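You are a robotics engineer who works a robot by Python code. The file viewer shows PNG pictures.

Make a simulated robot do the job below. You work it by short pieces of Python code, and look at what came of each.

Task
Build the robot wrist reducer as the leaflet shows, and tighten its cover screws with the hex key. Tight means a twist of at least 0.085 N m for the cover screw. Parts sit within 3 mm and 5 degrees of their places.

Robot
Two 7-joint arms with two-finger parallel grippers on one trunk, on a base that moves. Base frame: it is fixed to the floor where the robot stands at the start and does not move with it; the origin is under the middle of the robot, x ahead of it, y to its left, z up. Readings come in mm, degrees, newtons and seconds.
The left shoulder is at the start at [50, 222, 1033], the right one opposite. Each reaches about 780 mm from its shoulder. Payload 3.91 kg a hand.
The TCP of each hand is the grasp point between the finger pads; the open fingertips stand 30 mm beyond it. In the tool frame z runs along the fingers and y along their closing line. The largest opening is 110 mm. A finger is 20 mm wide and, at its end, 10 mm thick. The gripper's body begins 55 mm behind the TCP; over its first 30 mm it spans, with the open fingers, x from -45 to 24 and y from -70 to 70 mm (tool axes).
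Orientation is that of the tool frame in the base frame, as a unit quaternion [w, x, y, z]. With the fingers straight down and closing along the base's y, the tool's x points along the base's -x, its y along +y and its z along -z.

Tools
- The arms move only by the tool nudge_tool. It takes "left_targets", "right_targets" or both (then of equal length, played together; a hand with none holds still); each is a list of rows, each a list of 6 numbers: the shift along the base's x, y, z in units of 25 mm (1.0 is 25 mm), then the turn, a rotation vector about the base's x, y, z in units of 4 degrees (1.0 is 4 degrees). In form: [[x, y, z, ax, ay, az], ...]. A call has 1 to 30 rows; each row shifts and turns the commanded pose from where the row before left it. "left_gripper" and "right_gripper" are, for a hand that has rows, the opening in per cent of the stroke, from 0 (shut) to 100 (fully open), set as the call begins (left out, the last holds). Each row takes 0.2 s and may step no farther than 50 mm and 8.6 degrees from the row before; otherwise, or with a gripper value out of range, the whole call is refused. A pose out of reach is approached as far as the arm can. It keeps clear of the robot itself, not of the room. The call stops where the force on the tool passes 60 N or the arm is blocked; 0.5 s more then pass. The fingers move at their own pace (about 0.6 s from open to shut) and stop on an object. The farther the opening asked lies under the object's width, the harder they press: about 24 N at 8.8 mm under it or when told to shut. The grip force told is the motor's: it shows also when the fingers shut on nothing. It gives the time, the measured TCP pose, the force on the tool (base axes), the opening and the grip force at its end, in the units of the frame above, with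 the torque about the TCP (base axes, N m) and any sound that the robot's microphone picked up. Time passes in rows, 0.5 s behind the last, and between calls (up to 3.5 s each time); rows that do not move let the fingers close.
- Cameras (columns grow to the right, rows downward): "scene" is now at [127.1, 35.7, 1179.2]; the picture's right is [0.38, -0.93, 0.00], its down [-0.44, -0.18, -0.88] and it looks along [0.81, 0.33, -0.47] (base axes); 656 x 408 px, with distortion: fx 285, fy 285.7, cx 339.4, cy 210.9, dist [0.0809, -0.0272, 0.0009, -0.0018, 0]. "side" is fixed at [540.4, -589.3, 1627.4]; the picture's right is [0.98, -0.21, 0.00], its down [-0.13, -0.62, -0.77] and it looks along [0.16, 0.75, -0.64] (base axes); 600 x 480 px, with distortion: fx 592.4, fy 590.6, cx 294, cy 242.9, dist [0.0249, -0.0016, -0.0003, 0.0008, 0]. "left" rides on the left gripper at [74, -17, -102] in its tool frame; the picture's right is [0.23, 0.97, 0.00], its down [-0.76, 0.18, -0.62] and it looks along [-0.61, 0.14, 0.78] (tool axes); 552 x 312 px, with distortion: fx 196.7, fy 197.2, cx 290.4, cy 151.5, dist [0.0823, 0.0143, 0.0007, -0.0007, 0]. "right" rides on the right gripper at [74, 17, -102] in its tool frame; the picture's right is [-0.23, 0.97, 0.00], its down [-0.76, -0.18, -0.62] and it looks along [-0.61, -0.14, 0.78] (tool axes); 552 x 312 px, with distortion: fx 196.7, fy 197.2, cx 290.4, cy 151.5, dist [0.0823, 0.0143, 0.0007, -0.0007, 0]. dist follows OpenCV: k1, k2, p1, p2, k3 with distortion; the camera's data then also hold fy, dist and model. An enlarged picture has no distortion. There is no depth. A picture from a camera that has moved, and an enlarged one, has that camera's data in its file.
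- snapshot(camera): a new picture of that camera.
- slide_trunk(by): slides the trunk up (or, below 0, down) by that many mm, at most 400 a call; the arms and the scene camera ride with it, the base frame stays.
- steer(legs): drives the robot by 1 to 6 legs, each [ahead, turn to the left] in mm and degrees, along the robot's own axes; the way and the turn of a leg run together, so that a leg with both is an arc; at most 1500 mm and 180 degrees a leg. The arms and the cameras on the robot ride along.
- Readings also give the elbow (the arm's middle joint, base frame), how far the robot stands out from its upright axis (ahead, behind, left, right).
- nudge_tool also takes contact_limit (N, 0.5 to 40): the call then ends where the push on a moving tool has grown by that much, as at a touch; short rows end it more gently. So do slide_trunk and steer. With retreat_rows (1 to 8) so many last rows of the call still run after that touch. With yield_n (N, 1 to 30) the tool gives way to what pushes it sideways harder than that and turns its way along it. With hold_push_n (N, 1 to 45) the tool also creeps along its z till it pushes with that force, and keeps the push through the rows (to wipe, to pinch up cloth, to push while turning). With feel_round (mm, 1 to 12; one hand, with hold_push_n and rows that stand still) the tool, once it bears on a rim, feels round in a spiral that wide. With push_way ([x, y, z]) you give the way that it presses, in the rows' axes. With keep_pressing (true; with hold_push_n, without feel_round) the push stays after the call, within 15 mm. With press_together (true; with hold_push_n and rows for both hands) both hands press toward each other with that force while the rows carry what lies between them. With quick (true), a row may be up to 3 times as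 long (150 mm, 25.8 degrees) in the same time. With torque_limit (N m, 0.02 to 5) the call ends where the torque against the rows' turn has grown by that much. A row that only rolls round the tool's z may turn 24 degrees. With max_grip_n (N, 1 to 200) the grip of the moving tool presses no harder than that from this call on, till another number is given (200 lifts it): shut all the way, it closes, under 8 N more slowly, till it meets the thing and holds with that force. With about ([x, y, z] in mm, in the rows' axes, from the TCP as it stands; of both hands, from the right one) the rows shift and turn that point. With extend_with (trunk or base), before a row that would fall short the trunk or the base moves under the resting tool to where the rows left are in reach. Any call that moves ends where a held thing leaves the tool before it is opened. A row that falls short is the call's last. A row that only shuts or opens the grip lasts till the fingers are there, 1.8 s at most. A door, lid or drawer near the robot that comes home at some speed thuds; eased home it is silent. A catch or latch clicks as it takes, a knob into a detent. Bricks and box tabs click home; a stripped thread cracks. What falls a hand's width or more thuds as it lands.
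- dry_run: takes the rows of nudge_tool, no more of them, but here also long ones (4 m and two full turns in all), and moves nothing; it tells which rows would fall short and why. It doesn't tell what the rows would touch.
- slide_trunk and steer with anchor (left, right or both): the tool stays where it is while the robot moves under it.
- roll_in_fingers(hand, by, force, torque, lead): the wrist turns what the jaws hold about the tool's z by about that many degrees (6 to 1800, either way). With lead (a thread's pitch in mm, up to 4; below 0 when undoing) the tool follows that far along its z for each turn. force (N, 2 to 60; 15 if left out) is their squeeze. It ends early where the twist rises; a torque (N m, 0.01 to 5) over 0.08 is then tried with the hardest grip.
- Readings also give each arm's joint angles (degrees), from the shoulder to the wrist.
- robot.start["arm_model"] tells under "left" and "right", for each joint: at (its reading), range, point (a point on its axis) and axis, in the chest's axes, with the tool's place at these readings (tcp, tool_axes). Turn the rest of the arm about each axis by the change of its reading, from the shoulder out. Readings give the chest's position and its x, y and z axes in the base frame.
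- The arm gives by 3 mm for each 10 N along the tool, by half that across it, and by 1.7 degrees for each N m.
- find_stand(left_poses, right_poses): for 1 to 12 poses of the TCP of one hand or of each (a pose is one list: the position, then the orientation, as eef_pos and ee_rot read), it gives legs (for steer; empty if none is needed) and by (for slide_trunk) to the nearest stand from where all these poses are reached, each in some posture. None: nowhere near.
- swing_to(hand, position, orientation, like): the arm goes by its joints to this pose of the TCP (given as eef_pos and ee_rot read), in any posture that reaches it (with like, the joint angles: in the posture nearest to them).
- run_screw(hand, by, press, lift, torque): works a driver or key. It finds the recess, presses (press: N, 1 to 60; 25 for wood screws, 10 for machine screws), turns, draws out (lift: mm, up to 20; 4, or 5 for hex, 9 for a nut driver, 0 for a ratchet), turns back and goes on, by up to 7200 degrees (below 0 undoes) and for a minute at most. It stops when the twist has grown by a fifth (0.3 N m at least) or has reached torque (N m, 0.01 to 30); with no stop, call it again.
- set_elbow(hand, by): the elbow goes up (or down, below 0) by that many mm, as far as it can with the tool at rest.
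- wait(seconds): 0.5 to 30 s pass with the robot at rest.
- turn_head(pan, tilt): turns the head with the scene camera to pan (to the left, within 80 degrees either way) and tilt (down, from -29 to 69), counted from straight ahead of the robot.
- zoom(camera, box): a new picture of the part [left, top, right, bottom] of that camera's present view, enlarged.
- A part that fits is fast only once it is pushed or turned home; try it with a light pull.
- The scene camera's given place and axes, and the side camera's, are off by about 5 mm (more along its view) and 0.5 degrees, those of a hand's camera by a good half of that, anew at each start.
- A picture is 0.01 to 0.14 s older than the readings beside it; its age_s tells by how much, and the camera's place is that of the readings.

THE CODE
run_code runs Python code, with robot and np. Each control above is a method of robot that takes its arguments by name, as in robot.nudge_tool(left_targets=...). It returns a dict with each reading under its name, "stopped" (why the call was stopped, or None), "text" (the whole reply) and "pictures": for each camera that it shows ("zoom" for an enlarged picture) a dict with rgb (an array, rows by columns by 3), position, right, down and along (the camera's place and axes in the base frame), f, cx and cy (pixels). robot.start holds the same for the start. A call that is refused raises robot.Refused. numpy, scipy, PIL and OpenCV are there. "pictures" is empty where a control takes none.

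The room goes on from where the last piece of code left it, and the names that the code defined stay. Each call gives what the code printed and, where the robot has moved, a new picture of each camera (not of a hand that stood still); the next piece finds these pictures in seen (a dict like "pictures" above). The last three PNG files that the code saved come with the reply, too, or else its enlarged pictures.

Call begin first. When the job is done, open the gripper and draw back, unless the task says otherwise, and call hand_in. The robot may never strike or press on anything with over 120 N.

Request:
begin()

```text
The code runs in /workdir/runs/start0.
clock: 0.0
left_eef_pos: [303.3, 158.7, 1086.1]
left_ee_rot: [0.001, -0.001, 1.0, 0.0]
left_force: [-0.1, -0.1, -0.2]
left_ft_torque: [0.02, -0.01, 0.0]
left_grip_width: 110.2
left_grasp_force: 0.0
left_joint angles: [116.4, 42.6, -69.0, 113.1, -53.5, 115.2, -97.2]
left_elbow: [254.7, 409.6, 1143.7]
right_eef_pos: [363.9, -172.3, 1107.6]
right_ee_rot: [0.0, 0.0, 1.0, 0.001]
right_force: [0.8, 0.8, 0.2]
right_ft_torque: [-0.02, 0.01, -0.02]
right_grip_width: 110.0
right_grasp_force: 0.1
right_joint angles: [123.0, 40.7, -80.5, 98.1, -58.2, 115.2, -113.2]
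right_elbow: [248.6, -401.1, 1166.0]
trunk travel left (down, up): [-275.0, 207.0]
robot x, y, heading: [-0.9, 1.2, -0.0]
stands out: [410.0, 293.0, 477.0, 467.0]
chest position: [0.6, 0.0, 1033.3]
chest axes: [[1.0, 0.0, 0.0], [0.0, 1.0, 0.0], [0.0, 0.0, 1.0]]
head pan, tilt: [22.3, 28.3]
at 0 s; pictures: scene, right, left, side
```

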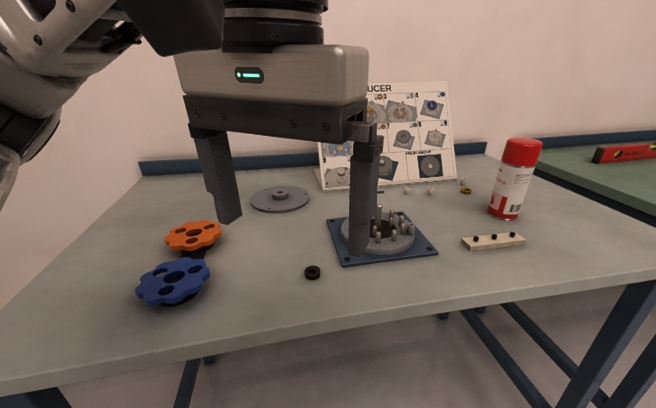

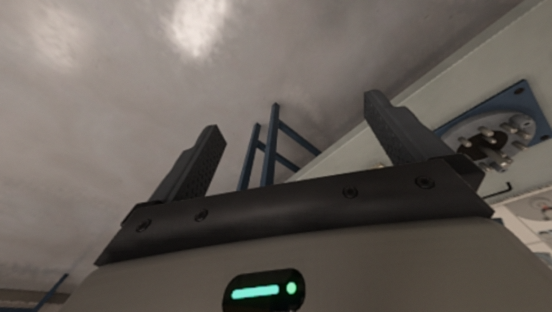

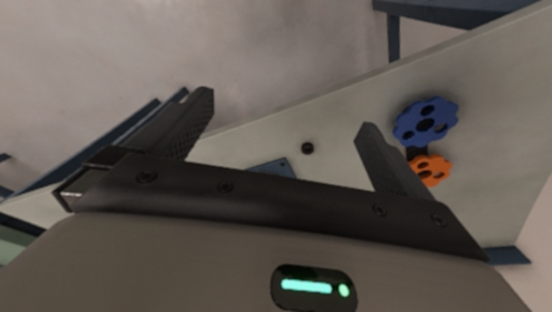

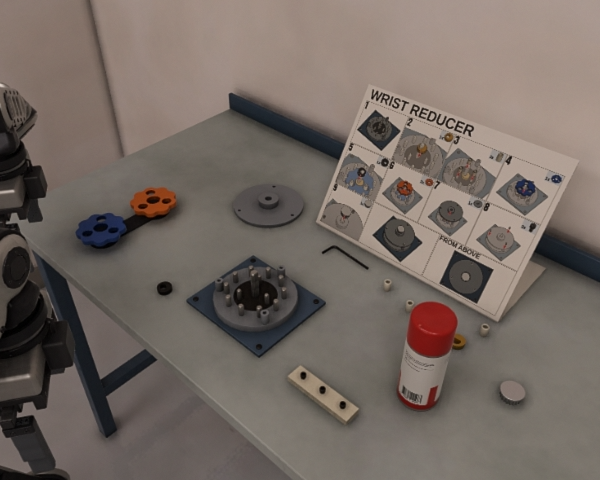

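```python
import os, cv2
from PIL import Image
def save(rgb,name,scale=1):
    im=Image.fromarray(np.asarray(rgb).astype(np.uint8))
    if scale!=1: im=im.resize((int(im.width*scale),int(im.height*scale)),Image.LANCZOS)
    im.save(name)
r=robot.zoom(camera="side",box=[310,75,590,325])
print(r['text']); z=r['pictures']['zoom']; print(z['rgb'].shape,{k:v for k,v in z.items() if k!='rgb'})
save(z['rgb'],'leaf.png')
print(robot.start.keys())
print({k:v for k,v in robot.start['pictures']['scene'].items() if k!='rgb'})
print(robot.start['arm_model'])
```

```text
1.91 times; it has an f, cx and cy of its own
(479, 600, 3) {'position': array([ 540.4, -589.3, 1627.4]), 'right': array([ 0.9779, -0.209 ,  0.    ]), 'down': array([-0.1333, -0.6237, -0.7702]), 'along': array([ 0.161 ,  0.7532, -0.6378]), 'f': 1132.8, 'cx': 13.8, 'cy': 321.2, 'age_s': 0.08}
dict_keys(['stopped', 'text', 'clock', 'left_eef_pos', 'left_ee_rot', 'left_force', 'left_ft_torque', 'left_grip_width', 'left_grasp_force', 'left_joint angles', 'left_elbow', 'right_eef_pos', 'right_ee_rot', 'right_force', 'right_ft_torque', 'right_grip_width', 'right_grasp_force', 'right_joint angles', 'right_elbow', 'trunk travel left (down, up)', 'robot x, y, heading', 'stands out', 'chest position', 'chest axes', 'head pan, tilt', 'pictures', 'arm_model'])
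{'position': array([ 127.1,   35.7, 1179.2]), 'right': array([ 0.3794, -0.9252,  0.    ]), 'down': array([-0.4381, -0.1797, -0.8808]), 'along': array([ 0.8149,  0.3342, -0.4735]), 'f': 285.0, 'cx': 339.4, 'cy': 210.9, 'fy': 285.7, 'dist': array([ 0.0809, -0.0272,  0.0009, -0.0018,  0.    ]), 'model': 'radial', 'age_s': 0.093}
{'left': {'at': [116.44, 42.61, -68.96, 113.11, -53.52, 115.16, -97.23], 'range': [[-66.0, 170.0], [-23.0, 147.0], [-147.0, 147.0], [2.0, 144.0], [-164.0, 164.0], [-115.0, 115.0], [-172.0, 172.0]], 'point': [[50.0, 157.8, 0.0], [50.0, 222.2, 0.0], [108.8, 282.7, 29.3], [254.2, 410.0, 109.6], [280.1, 334.3, 159.6], [302.6, 158.5, 243.0], [302.6, 158.5, 188.0]], 'axis': [[0.0, -1.0, 0.0], [-0.4453, 0.0, 0.8954], [-0.659, -0.677, -0.3278], [0.6332, -0.2642, -0.7275], [-0.1147, 0.8975, -0.4258], [0.9919, 0.1268, 0.0001], [-0.0002, 0.0007, 1.0]], 'slides': [False, False, False, False, False, False, False], 'tcp': [302.6, 158.4, 53.0], 'tool_axes': [[-1.0, -0.001, -0.0002], [-0.001, 1.0, -0.0007], [0.0002, -0.0007, -1.0]]}, 'right': {'at': [122.97, 40.68, -80.52, 98.07, -58.19, 115.16, -113.17], 'range': [[-66.0, 170.0], [-23.0, 147.0], [-147.0, 147.0], [2.0, 144.0], [-164.0, 164.0], [-115.0, 115.0], [-172.0, 172.0]], 'point': [[50.0, -157.8, 0.0], [50.0, -222.2, 0.0], [106.8, -280.4, 36.8], [248.3, -401.3, 132.6], [295.0, -335.4, 181.3], [364.7, -172.4, 264.6], [364.8, -172.4, 209.6]], 'axis': [[0.0, -1.0, 0.0], [0.5442, 0.0, -0.839], [0.6363, -0.6518, 0.4127], [-0.6268, -0.1249, 0.7691], [0.356, 0.8321, 0.4252], [-0.9194, 0.3934, 0.0], [0.0, 0.0, -1.0]], 'slides': [False, False, False, False, False, False, False], 'tcp': [364.8, -172.4, 74.6], 'tool_axes': [[-1.0, 0.0, 0.0], [0.0, 1.0, 0.0], [0.0, 0.0, -1.0]]}}
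at 0 s; pictures: leaf.png
```

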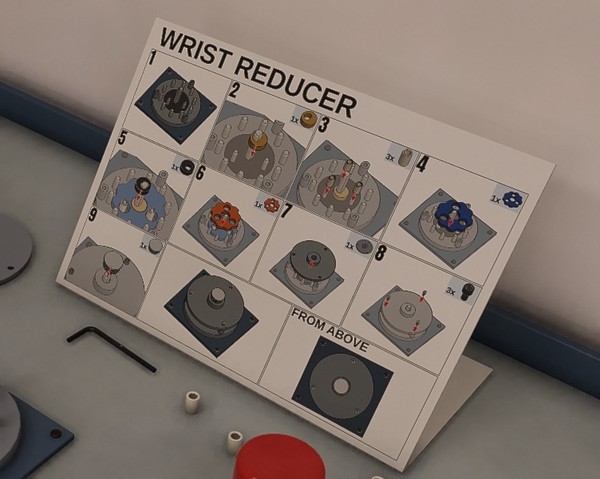

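```python
def zz(cam,box,name,scale=1):
    r=robot.zoom(camera=cam,box=box); z=r['pictures']['zoom']; save(z['rgb'],name,scale); return z
zz("side",[350,95,450,175],'a.png',1.6)
zz("side",[430,125,560,225],'b.png',1.6)
zz("side",[320,150,420,240],'c.png',1.6)
```

```text
at 0 s; pictures: a.png, b.png, c.png
```

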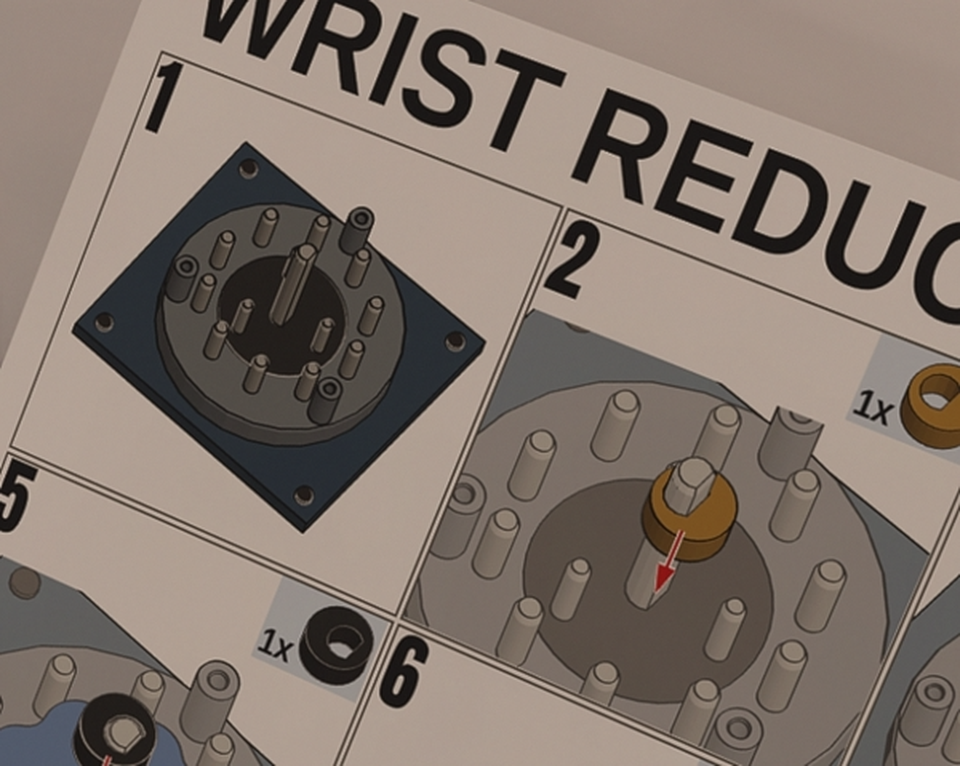

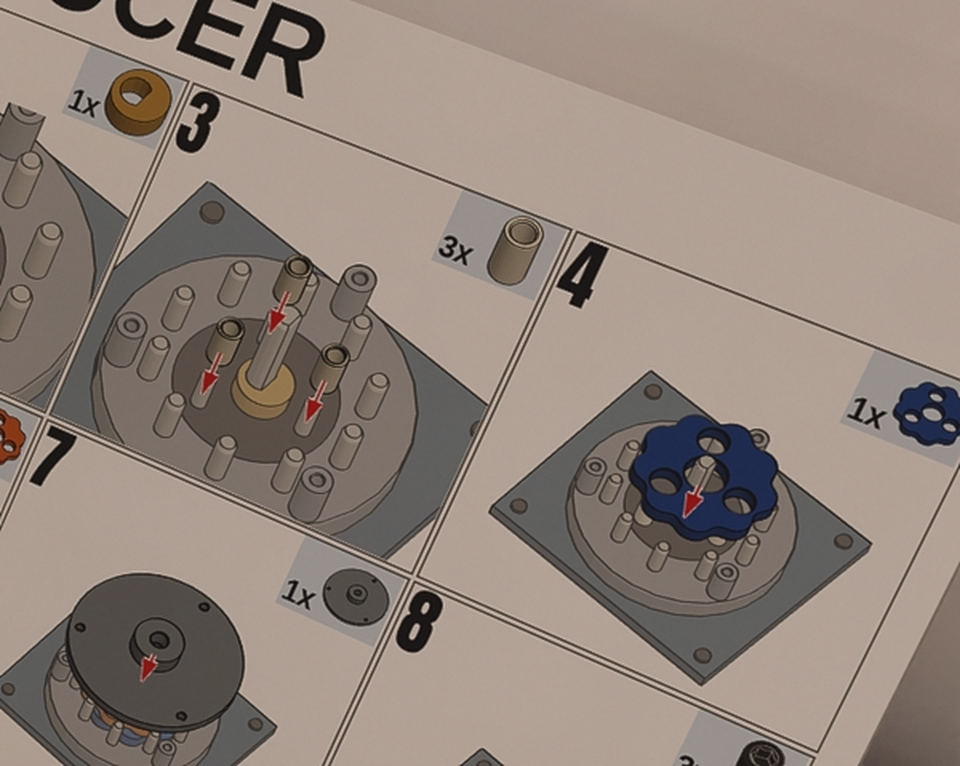

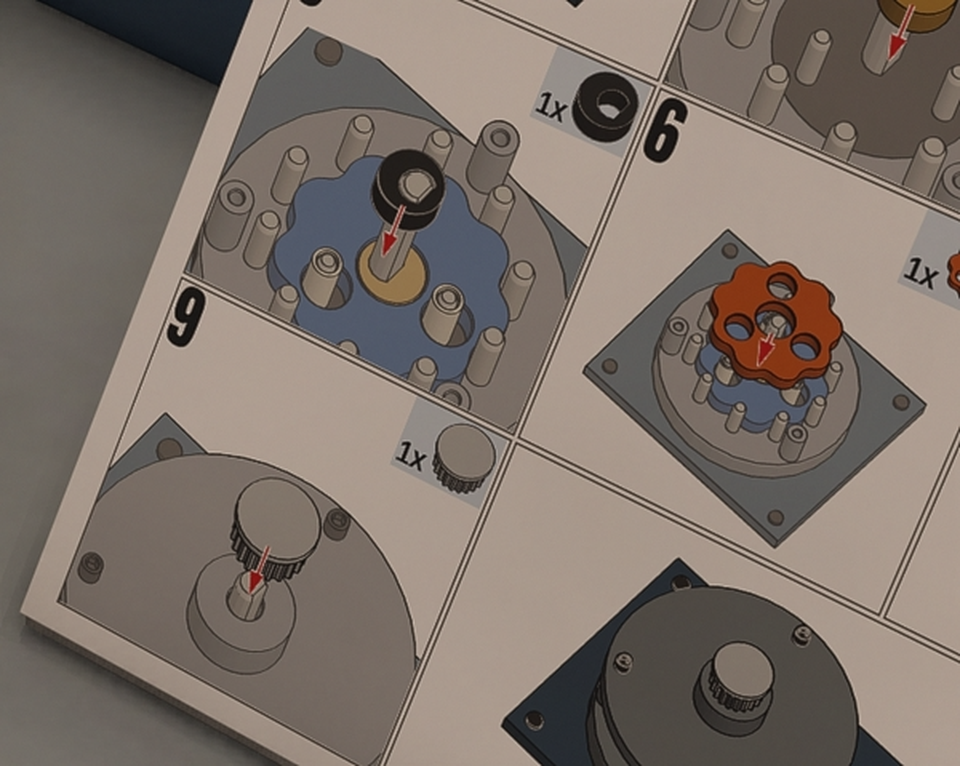

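```python
zz("side",[420,195,540,305],'a.png',1.6)
zz("side",[185,250,330,365],'b.png',1.6)
zz("side",[215,255,305,330],'c.png',1.6)
```

```text
at 0 s; pictures: a.png, b.png, c.png
```

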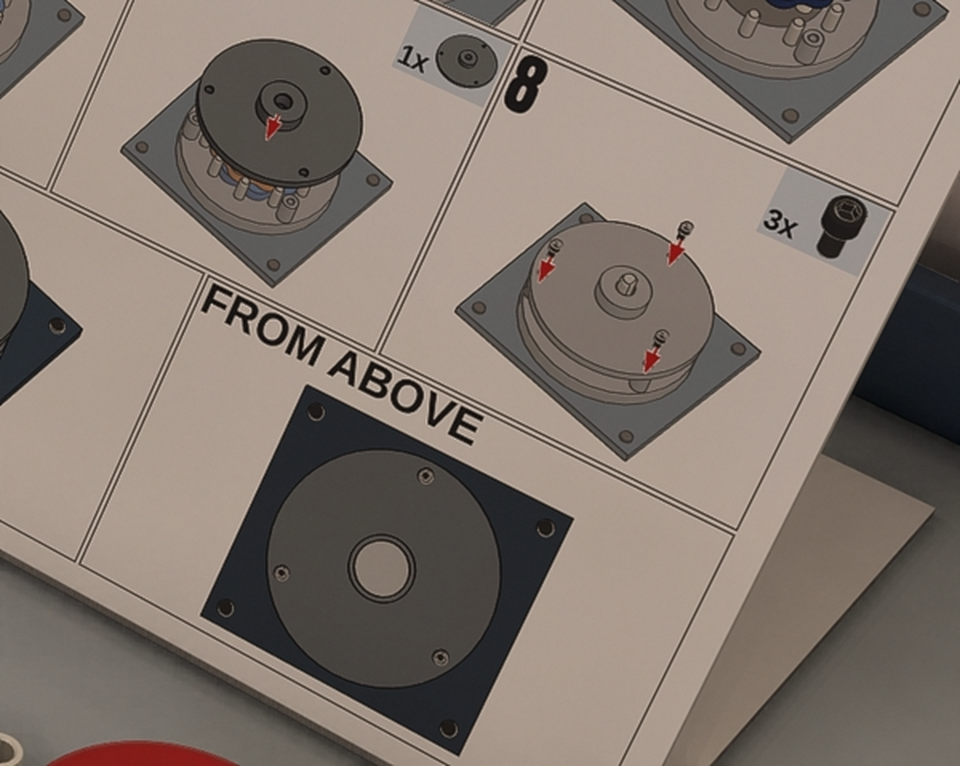

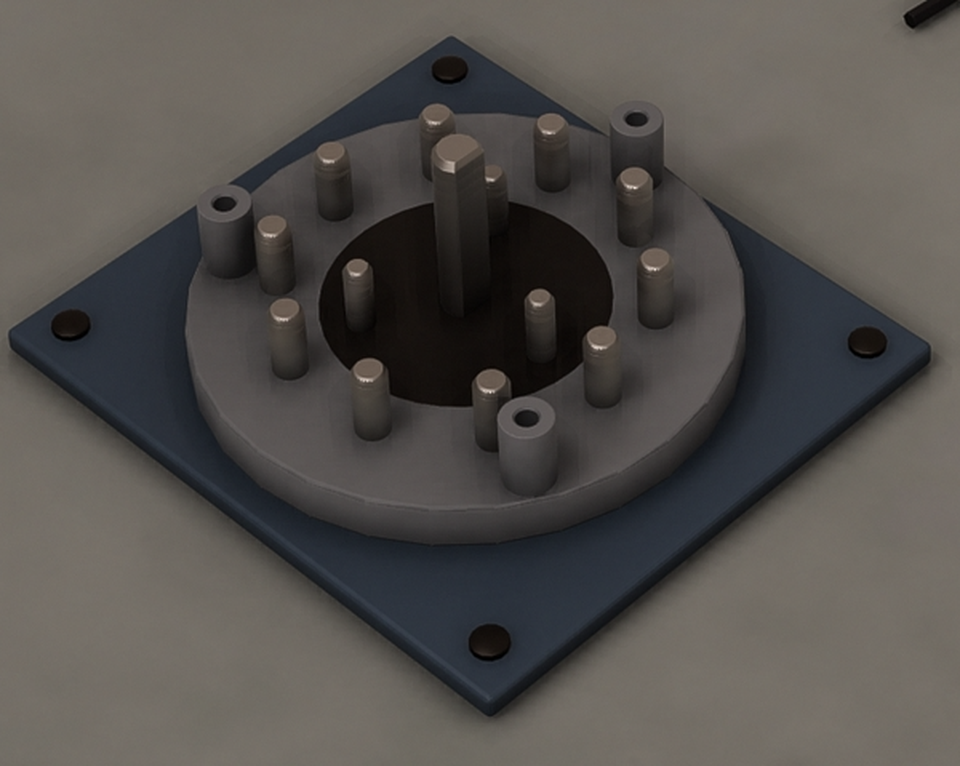

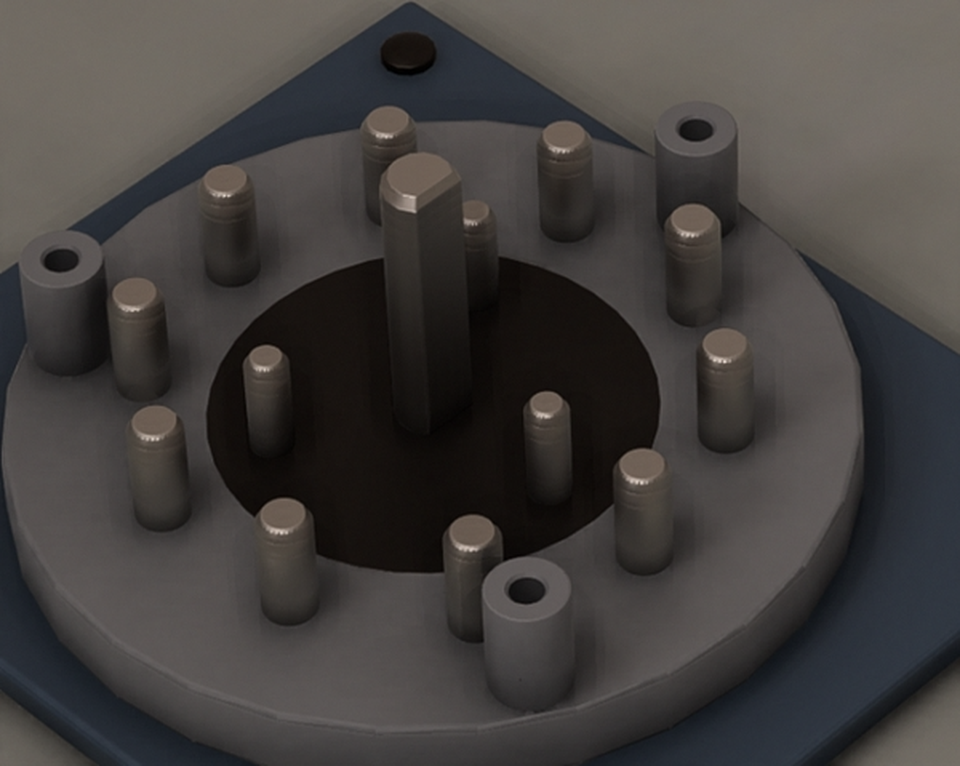

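```python
zz("side",[70,175,190,300],'a.png',1.6)
zz("side",[370,265,540,415],'b.png',1.6)
zz("side",[270,345,380,430],'c.png',1.6)
```

```text
at 0 s; pictures: a.png, b.png, c.png
```

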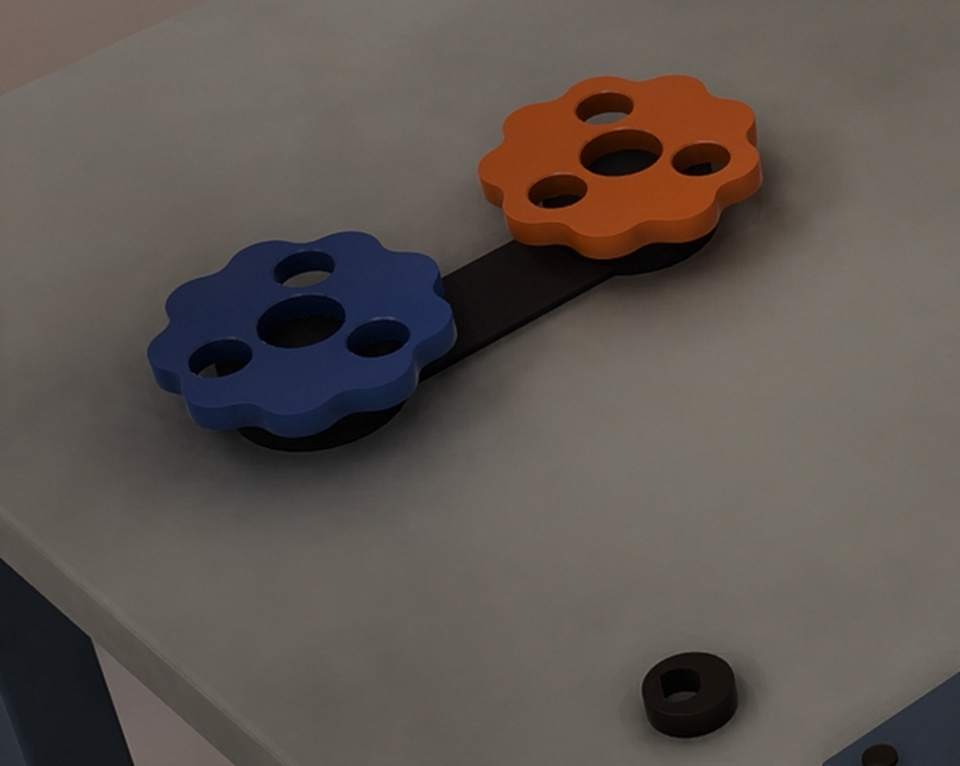

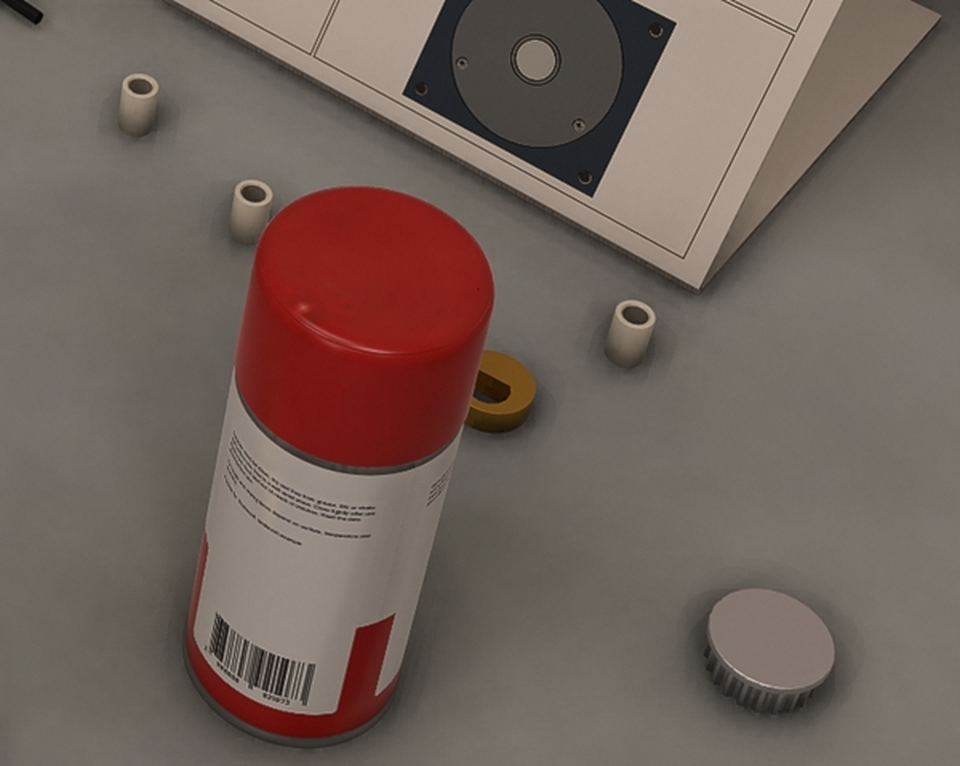

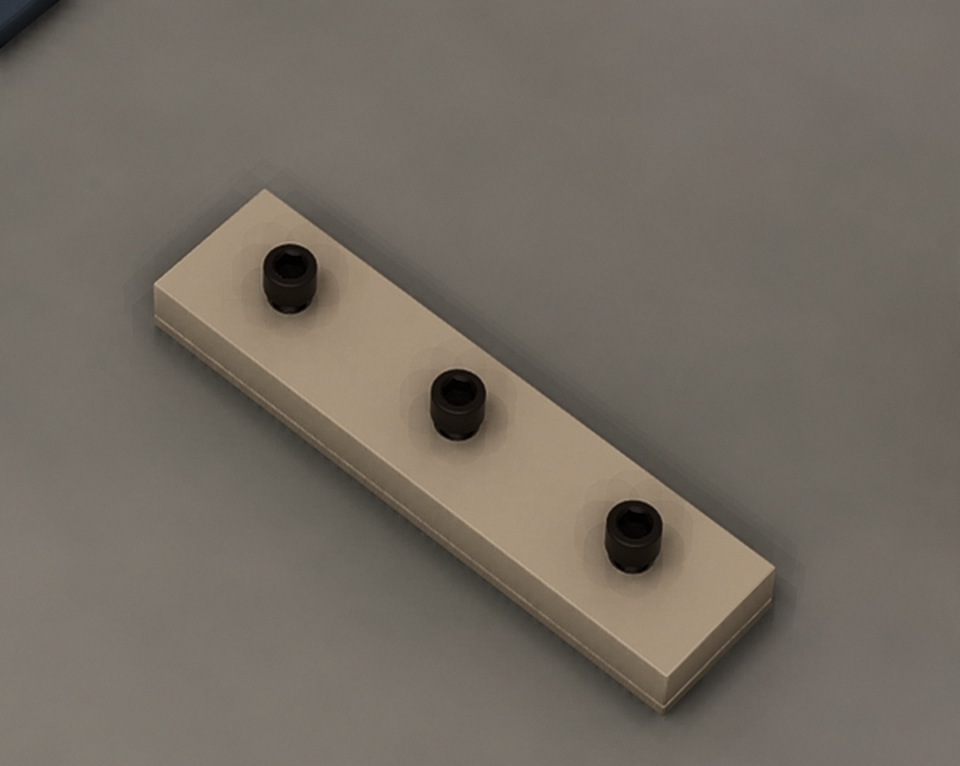

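```python
zA=zz("side",[225,175,385,285],'a.png',1.6)
zB=zz("scene",[320,160,550,290],'b.png',1.6)
zC=zz("scene",[120,170,340,320],'c.png',1.6)
```

```text
at 0 s; pictures: a.png, b.png, c.png
```

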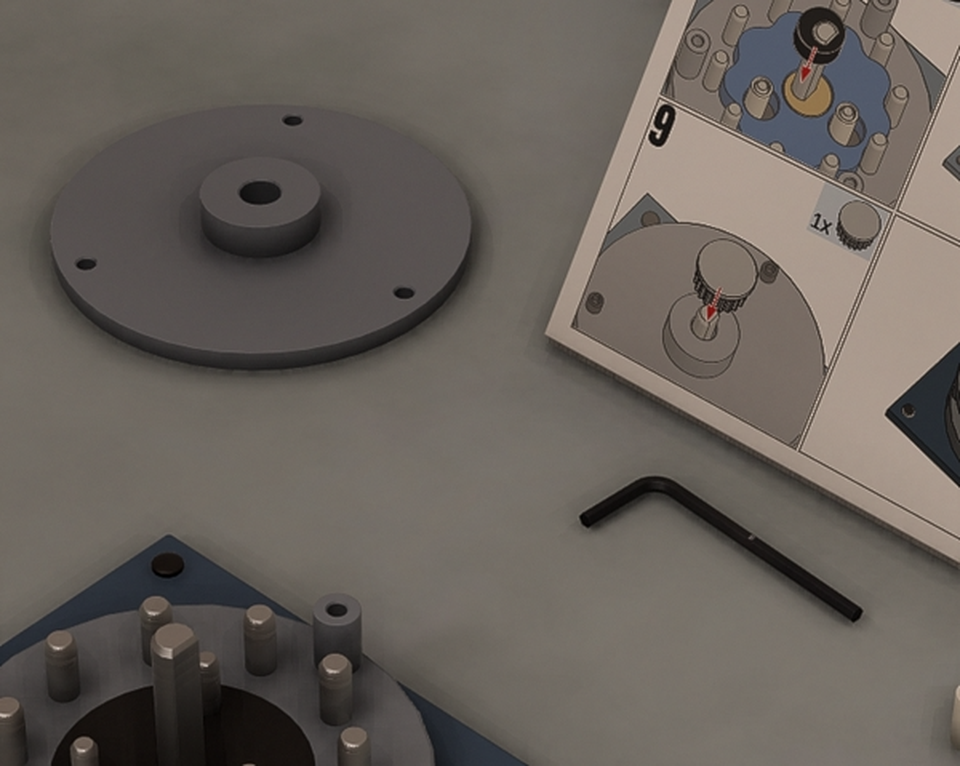

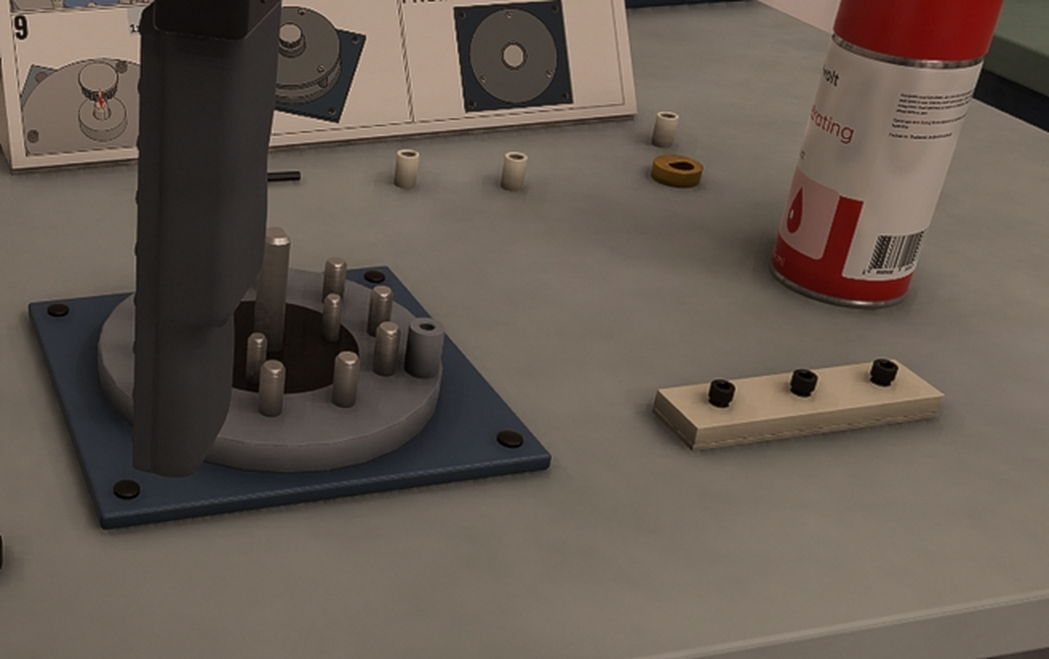

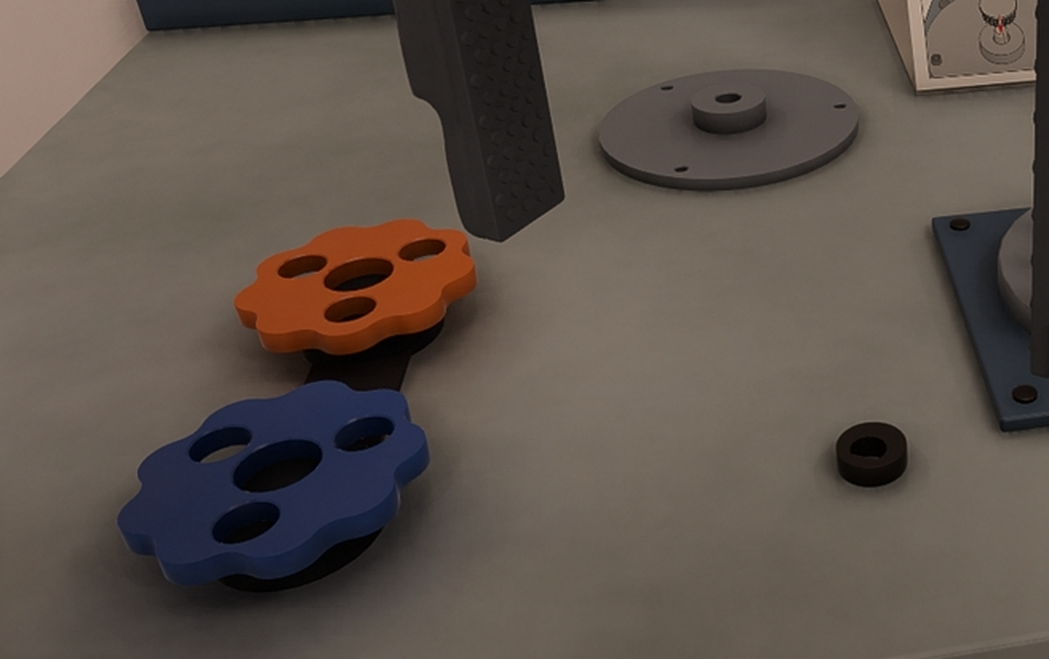

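```python
from scipy.spatial.transform import Rotation as Rot
from scipy.optimize import least_squares
np.set_printoptions(precision=2,suppress=True,linewidth=160)
def camR(c):
    R=np.array([c['right'],c['down'],c['along']],float).T
    U,S,Vt=np.linalg.svd(R); return U@Vt
def ray(c,u,v,s=1):
    if s!=1: u=(u+0.5)/s-0.5; v=(v+0.5)/s-0.5
    if 'dist' in c and c['dist'] is not None:
        K=np.array([[c['f'],0,c['cx']],[0,c.get('fy',c['f']),c['cy']],[0,0,1]])
        x,y=cv2.undistortPoints(np.array([[[u,v]]],float),K,np.array(c['dist'],float))[0,0]
    else:
        x=(u-c['cx'])/c['f']; y=(v-c['cy'])/c.get('fy',c['f'])
    d=camR(c)@np.array([x,y,1.]); return np.array(c['position'],float),d/np.linalg.norm(d)
def proj(c,P,s=1):
    P=np.atleast_2d(np.array(P,float)); q=(P-np.array(c['position']))@camR(c)
    x=q[:,0]/q[:,2]; y=q[:,1]/q[:,2]
    if 'dist' in c and c['dist'] is not None:
        k1,k2,p1,p2,k3=c['dist']; r2=x*x+y*y; f=1+k1*r2+k2*r2**2+k3*r2**3
        x,y=x*f+2*p1*x*y+p2*(r2+2*x*x), y*f+p1*(r2+2*y*y)+2*p2*x*y
    uv=np.c_[c['f']*x+c['cx'],c.get('fy',c['f'])*y+c['cy']]
    return (uv+0.5)*s-0.5
def onz(c,u,v,z,s=1):
    o,d=ray(c,u,v,s); return o+d*(z-o[2])/d[2]
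def tri(rays):
    A=np.zeros((3,3));b=np.zeros(3)
    for o,d in rays:
        M=np.eye(3)-np.outer(d,d);A+=M;b+=M@o
    p=np.linalg.solve(A,b)
    return p,[round(float(np.linalg.norm(np.cross(p-o,d))),2) for o,d in rays]
s1=zz("side",[185,250,330,365],'/tmp/x.png',1.6)
s2=zz("side",[70,175,190,300],'/tmp/x.png',1.6)
s3=zz("side",[370,265,540,415],'/tmp/x.png',1.6)
s4=zz("side",[270,345,380,430],'/tmp/x.png',1.6)
S=1.6
for n,a,b in [('boltL',(s1,70,323),(zB,126,488)),('boltF',(s1,489,640),(zB,510,438)),('boltR',(s1,867,341),(zB,374,275)),('boltB',(s1,449,68),(zB,58,309)),
  ('shaft',(s1,457,150),(zB,277,232)),('post',(s1,527,417),(zB,427,326)),
  ('blue',(s2,301,321),(zC,278,465)),('orange',(s2,621,152),(zC,358,274)),('blk',(s2,690,681),(zC,871,443)),
  ('cover',(zA,260,192),(zC,728,97)),('b1',(s3,140,85),(zB,408,153)),('b2',(s3,253,192),(zB,515,156)),('b3',(s3,635,313),(zB,667,115)),('brass',(s3,492,382),(zB,678,163)),
  ('s1',(s4,290,262),(zB,721,386)),('s2',(s4,458,388),(zB,803,376)),('s3',(s4,634,521),(zB,884,365)),('keyend',(zA,857,614),(zB,298,175))]:
    print(n,*tri([ray(a[0],a[1],a[2],S),ray(b[0],b[1],b[2],S)]))
```

```text
boltL [522.76 187.6  860.06] [8.24, 8.24]
boltF [615.61  53.19 859.35] [8.67, 8.67]
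boltR [734.29 134.52 859.67] [9.04, 9.04]
boltB [641.36 268.9  860.04] [9.03, 9.03]
shaft [629.16 160.59 927.71] [8.32, 8.32]
post [634.28  94.41 893.62] [8.62, 8.62]
blue [355.18 409.27 881.74] [7.71, 7.71]
orange [462.28 483.75 881.74] [8.27, 8.27]
blk [469.7  231.53 860.52] [8.08, 8.08]
cover [705.9  448.5  872.89] [9.21, 9.21]
b1 [872.38 144.52 870.51] [9.85, 9.85]
b2 [893.05  85.67 869.92] [9.82, 9.82]
b3 [996.66   5.19 869.97] [10.39, 10.39]
brass [943.17  -4.47 859.99] [9.88, 9.88]
s1 [673.21 -25.34 869.69] [8.89, 8.89]
s2 [695.91 -58.04 869.27] [9.04, 9.04]
s3 [718.59 -91.14 869.42] [9.0, 9.0]
keyend [855.08 205.14 853.03] [9.77, 9.77]
at 0 s; pictures: x.png
```

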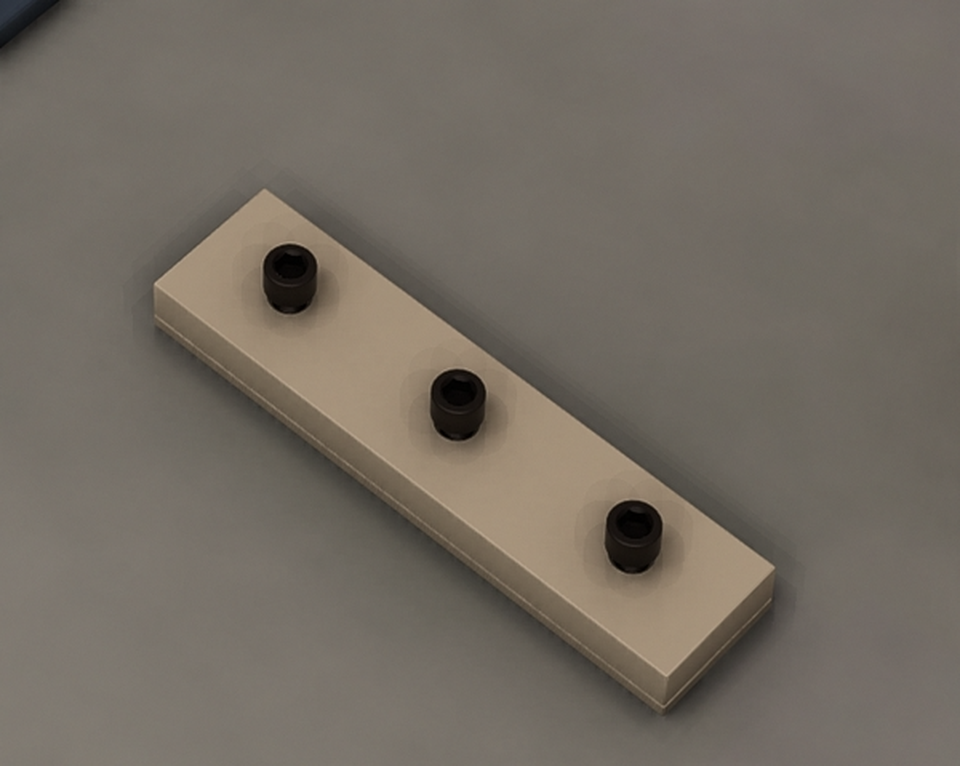

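```python
sc=robot.start['pictures']['scene']; sd=robot.start['pictures']['side']
th=np.radians(34.8); U=np.array([np.cos(th),np.sin(th),0]); V=np.array([-np.sin(th),np.cos(th),0])
def uv(p): return np.array([p@U,p@V,p[2]])
for n,c,px,z in [('edge',sc,(20,378),850),('edge',sc,(330,316),850),('edge',sc,(640,264),850),('edge',sd,(150,337),850),('edge',sd,(290,465),850),('knob',sd,(513,389),866),('can',sd,(419,394),850),('can',sc,(503,213),850),('leafL',sd,(317,222),850),('leafR',sd,(499,319),850),('leafL',sc,(322,190),850),('leafR',sc,(457,180),850)]:
    p=onz(c,*px,z); print(n,p,uv(p))
print('cantop',tri([ray(sd,434,316),ray(sc,525,140)]))
print('leaftop',tri([ray(sd,578,161),ray(sc,448,82)]))
r=robot.turn_head(pan=0,tilt=69); print(r['text'])
```

```text
edge [187.79 451.32 850.  ] [411.78 263.43 850.  ]
edge [393.86 159.61 850.  ] [414.51 -93.72 850.  ]
edge [ 713.39 -292.86  850.  ] [ 418.66 -647.62  850.  ]
edge [440.59 131.22 850.  ] [ 436.68 -143.7   850.  ]
edge [ 627.93 -152.32  850.  ] [ 428.69 -483.45  850.  ]
knob [ 989.17 -108.15  866.  ] [ 750.54 -653.34  866.  ]
can [850.36 -76.71 850.  ] [ 654.49 -548.3   850.  ]
can [830.97 -93.21 850.  ] [ 629.16 -550.79  850.  ]
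leafL [799.72 387.51 850.  ] [ 877.85 -138.21  850.  ]
leafR [1047.86   45.    850.  ] [ 886.13 -561.08  850.  ]
leafL [789.97 360.58 850.  ] [ 854.47 -154.76  850.  ]
leafR [1009.66   14.73  850.  ] [ 837.48 -564.13  850.  ]
cantop (array([ 842.42,  -86.38, 1025.72]), [9.29, 9.29])
leaftop (array([1149.88,  103.17, 1114.33]), [12.32, 12.32])
clock: 1.5
left_eef_pos: [303.3, 158.7, 1086.1]
left_ee_rot: [0.001, -0.001, 1.0, 0.0]
left_force: [0.3, -0.2, 0.3]
left_ft_torque: [-0.03, 0.03, -0.02]
left_grip_width: 110.2
left_grasp_force: 0.1
left_joint angles: [116.4, 42.6, -69.0, 113.1, -53.5, 115.2, -97.2]
left_elbow: [254.7, 409.6, 1143.7]
right_eef_pos: [363.9, -172.3, 1107.6]
right_ee_rot: [0.0, 0.0, 1.0, 0.001]
right_force: [0.1, 0.4, 0.3]
right_ft_torque: [-0.02, -0.01, 0.01]
right_grip_width: 110.0
right_grasp_force: 0.1
right_joint angles: [123.0, 40.7, -80.5, 98.1, -58.2, 115.2, -113.2]
right_elbow: [248.6, -401.1, 1166.0]
trunk travel left (down, up): [-275.0, 207.0]
robot x, y, heading: [-0.9, 1.2, -0.0]
stands out: [410.0, 293.0, 477.0, 467.0]
chest position: [0.6, 0.0, 1033.3]
chest axes: [[1.0, 0.0, 0.0], [0.0, 1.0, 0.0], [0.0, 0.0, 1.0]]
head pan, tilt: [0.1, 68.8]
at 1 s; pictures: scene, side
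```

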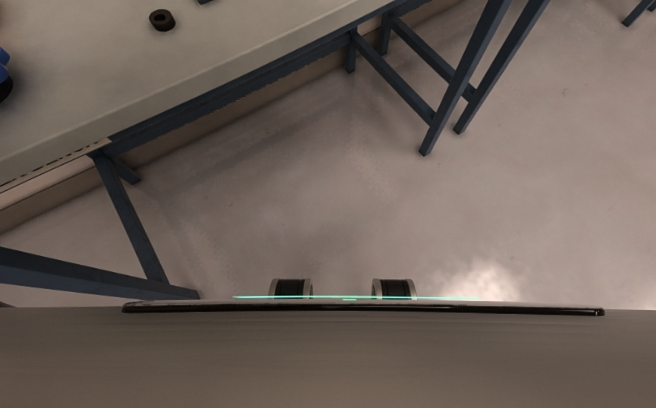

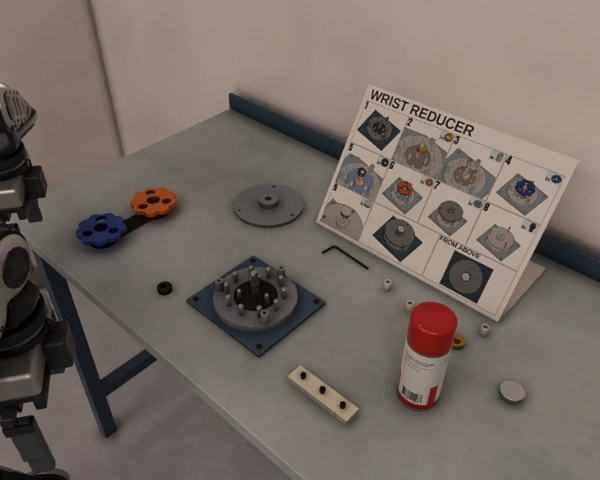

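```python
def Rdown(psi): return Rot.from_euler('z',psi,degrees=True)*Rot.from_quat([0,1,0,0])
def q2R(q): return Rot.from_quat([q[1],q[2],q[3],q[0]])
def R2q(R): x,y,z,w=R.as_quat(); return [float(w),float(x),float(y),float(z)]
def pose(p,R): return [float(a) for a in p]+R2q(R)
L=[pose(p,Rdown(35)) for p in [(355,409,900),(462,484,900),(470,231,882),(706,448,890),(629,161,900),(629,161,980)]]
Rr=[pose(p,Rdown(35)) for p in [(872,144,885),(997,5,885),(997,5,960),(943,-4,882),(673,-25,890),(989,-108,885),(629,161,900),(629,161,980),(840,230,882)]]
r=robot.find_stand(left_poses=L,right_poses=Rr); print(r['text'])
r=robot.find_stand(left_poses=L); print(r['text'])
r=robot.find_stand(right_poses=Rr); print(r['text'])
```

```text
legs: None
by: None
legs: [[225.0, 0.0]]
by: -100.0
legs: [[0.0, -18.4], [474.3, 0.0], [0.0, 78.4]]
by: -100.0
at 1 s; pictures: scene, side
```

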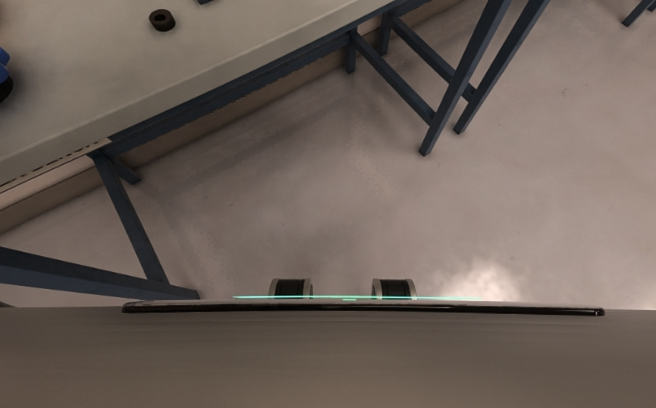

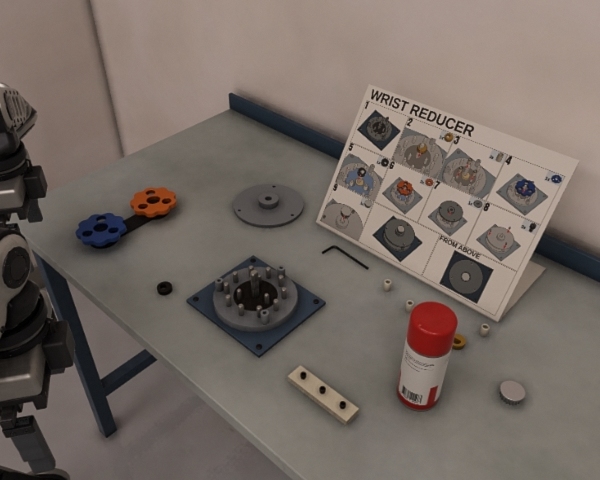

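```python
r=robot.turn_head(pan=-50,tilt=50); save(r['pictures']['scene']['rgb'],'a.png') if 'scene' in r['pictures'] else save(robot.snapshot(camera='scene')['pictures']['scene']['rgb'],'a.png')
r=robot.turn_head(pan=55,tilt=50); save(robot.snapshot(camera='scene')['pictures']['scene']['rgb'],'b.png')
r=robot.turn_head(pan=0,tilt=45)
print(r['pictures'].keys())
```

```text
dict_keys([])
at 7 s; pictures: scene, side, a.png, b.png
```

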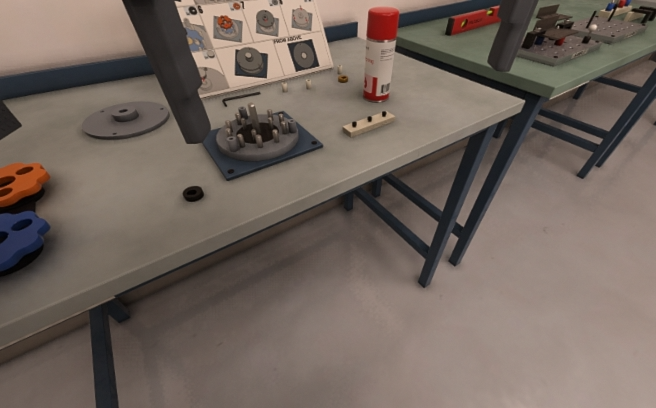

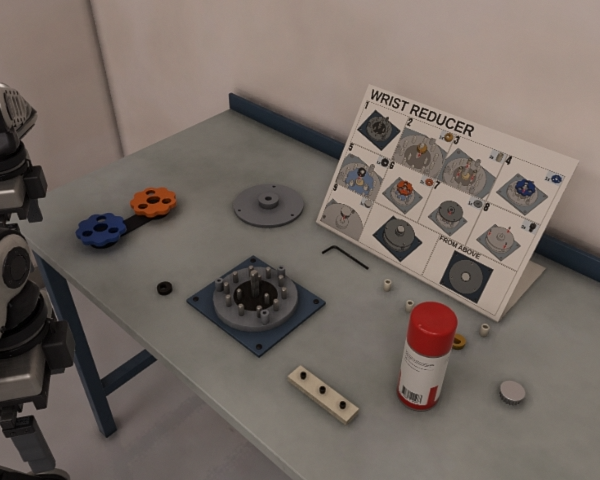

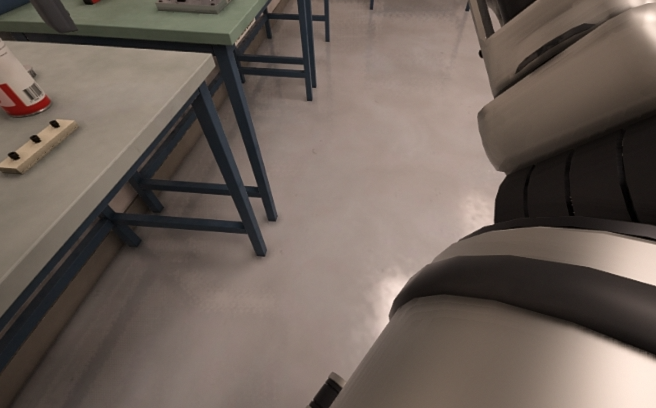

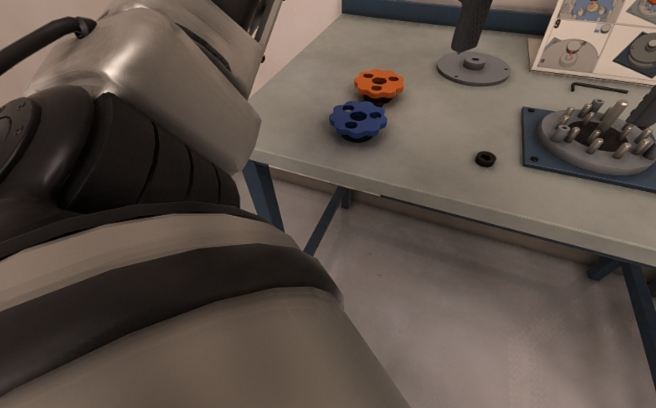

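```python
r=robot.steer(legs=[[0,-35],[270,0],[0,69.8]]); print(r['text'])
```

```text
clock: 13.7
left_eef_pos: [366.7, 153.4, 1086.3]
left_ee_rot: [-0.001, -0.318, 0.948, 0.0]
left_force: [-0.5, 0.5, 0.1]
left_ft_torque: [-0.03, -0.01, -0.03]
left_grip_width: 110.2
left_grasp_force: 0.1
left_joint angles: [116.3, 42.6, -68.9, 113.1, -53.6, 115.2, -97.2]
left_elbow: [175.9, 328.4, 1139.5]
right_eef_pos: [615.6, -72.0, 1107.6]
right_ee_rot: [0.0, -0.318, 0.948, 0.0]
right_force: [0.2, -0.7, -0.7]
right_ft_torque: [-0.03, -0.02, 0.0]
right_grip_width: 110.0
right_grasp_force: 0.0
right_joint angles: [122.9, 40.6, -80.4, 98.0, -58.3, 115.2, -113.2]
right_elbow: [660.3, -326.6, 1164.9]
trunk travel left (down, up): [-275.0, 207.0]
robot x, y, heading: [221.7, -157.6, 36.8]
stands out: [410.0, 293.0, 477.0, 467.0]
chest position: [220.5, -154.3, 1032.8]
chest axes: [[0.7979, 0.6028, 0.0], [-0.6028, 0.7979, 0.0001], [0.0001, -0.0001, 1.0]]
head pan, tilt: [0.0, 44.9]
at 14 s; pictures: scene, right, left, side
```

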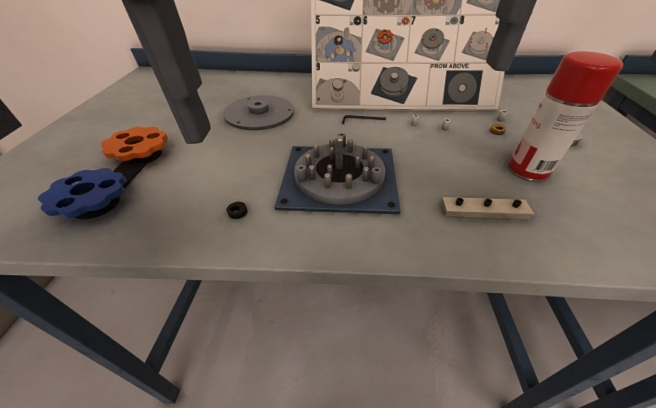

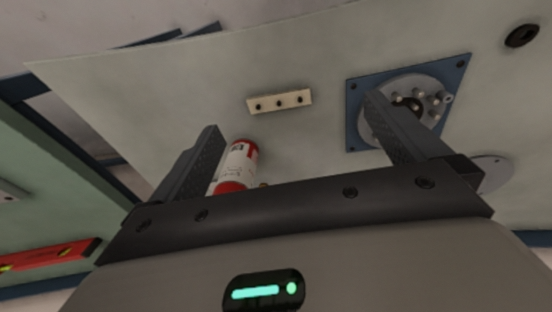

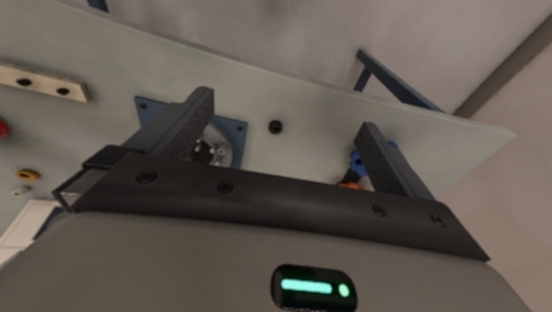

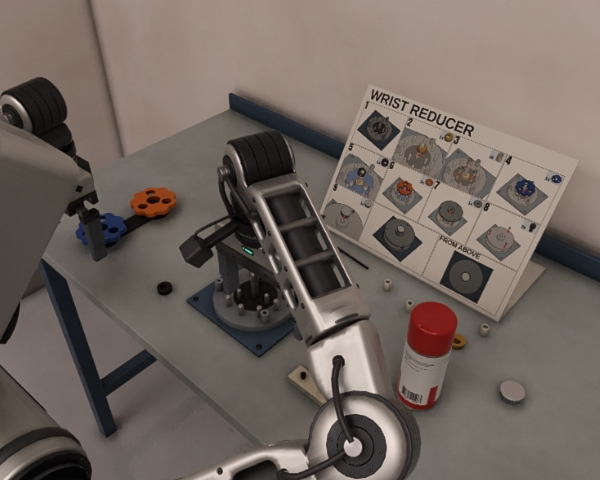

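```python
r=robot.steer(legs=[[140,-1.5]],contact_limit=10); print(r['stopped']); print(r['text'])
r=robot.turn_head(pan=0,tilt=62)
```

```text
None
clock: 17.0
left_eef_pos: [485.1, 232.7, 1085.9]
left_ee_rot: [0.001, -0.307, 0.952, 0.0]
left_force: [-0.2, 0.2, -0.8]
left_ft_torque: [-0.03, 0.04, 0.0]
left_grip_width: 110.2
left_grasp_force: 0.0
left_joint angles: [116.3, 42.6, -68.9, 113.1, -53.6, 115.2, -97.2]
left_elbow: [299.5, 406.4, 1140.0]
right_eef_pos: [728.3, 0.5, 1107.7]
right_ee_rot: [0.0, -0.307, 0.952, 0.0]
right_force: [0.3, -0.4, 0.1]
right_ft_torque: [-0.03, 0.02, 0.02]
right_grip_width: 110.0
right_grasp_force: 0.0
right_joint angles: [122.9, 40.6, -80.4, 98.0, -58.3, 115.2, -113.2]
right_elbow: [768.4, -252.8, 1162.8]
trunk travel left (down, up): [-275.0, 207.0]
robot x, y, heading: [331.5, -75.3, 35.9]
stands out: [410.0, 293.0, 477.0, 467.0]
chest position: [331.6, -73.0, 1034.2]
chest axes: [[0.8122, 0.5834, -0.0003], [-0.5834, 0.8122, -0.0001], [0.0002, 0.0003, 1.0]]
head pan, tilt: [0.0, 44.9]
at 18 s; pictures: scene, right, left, side
```

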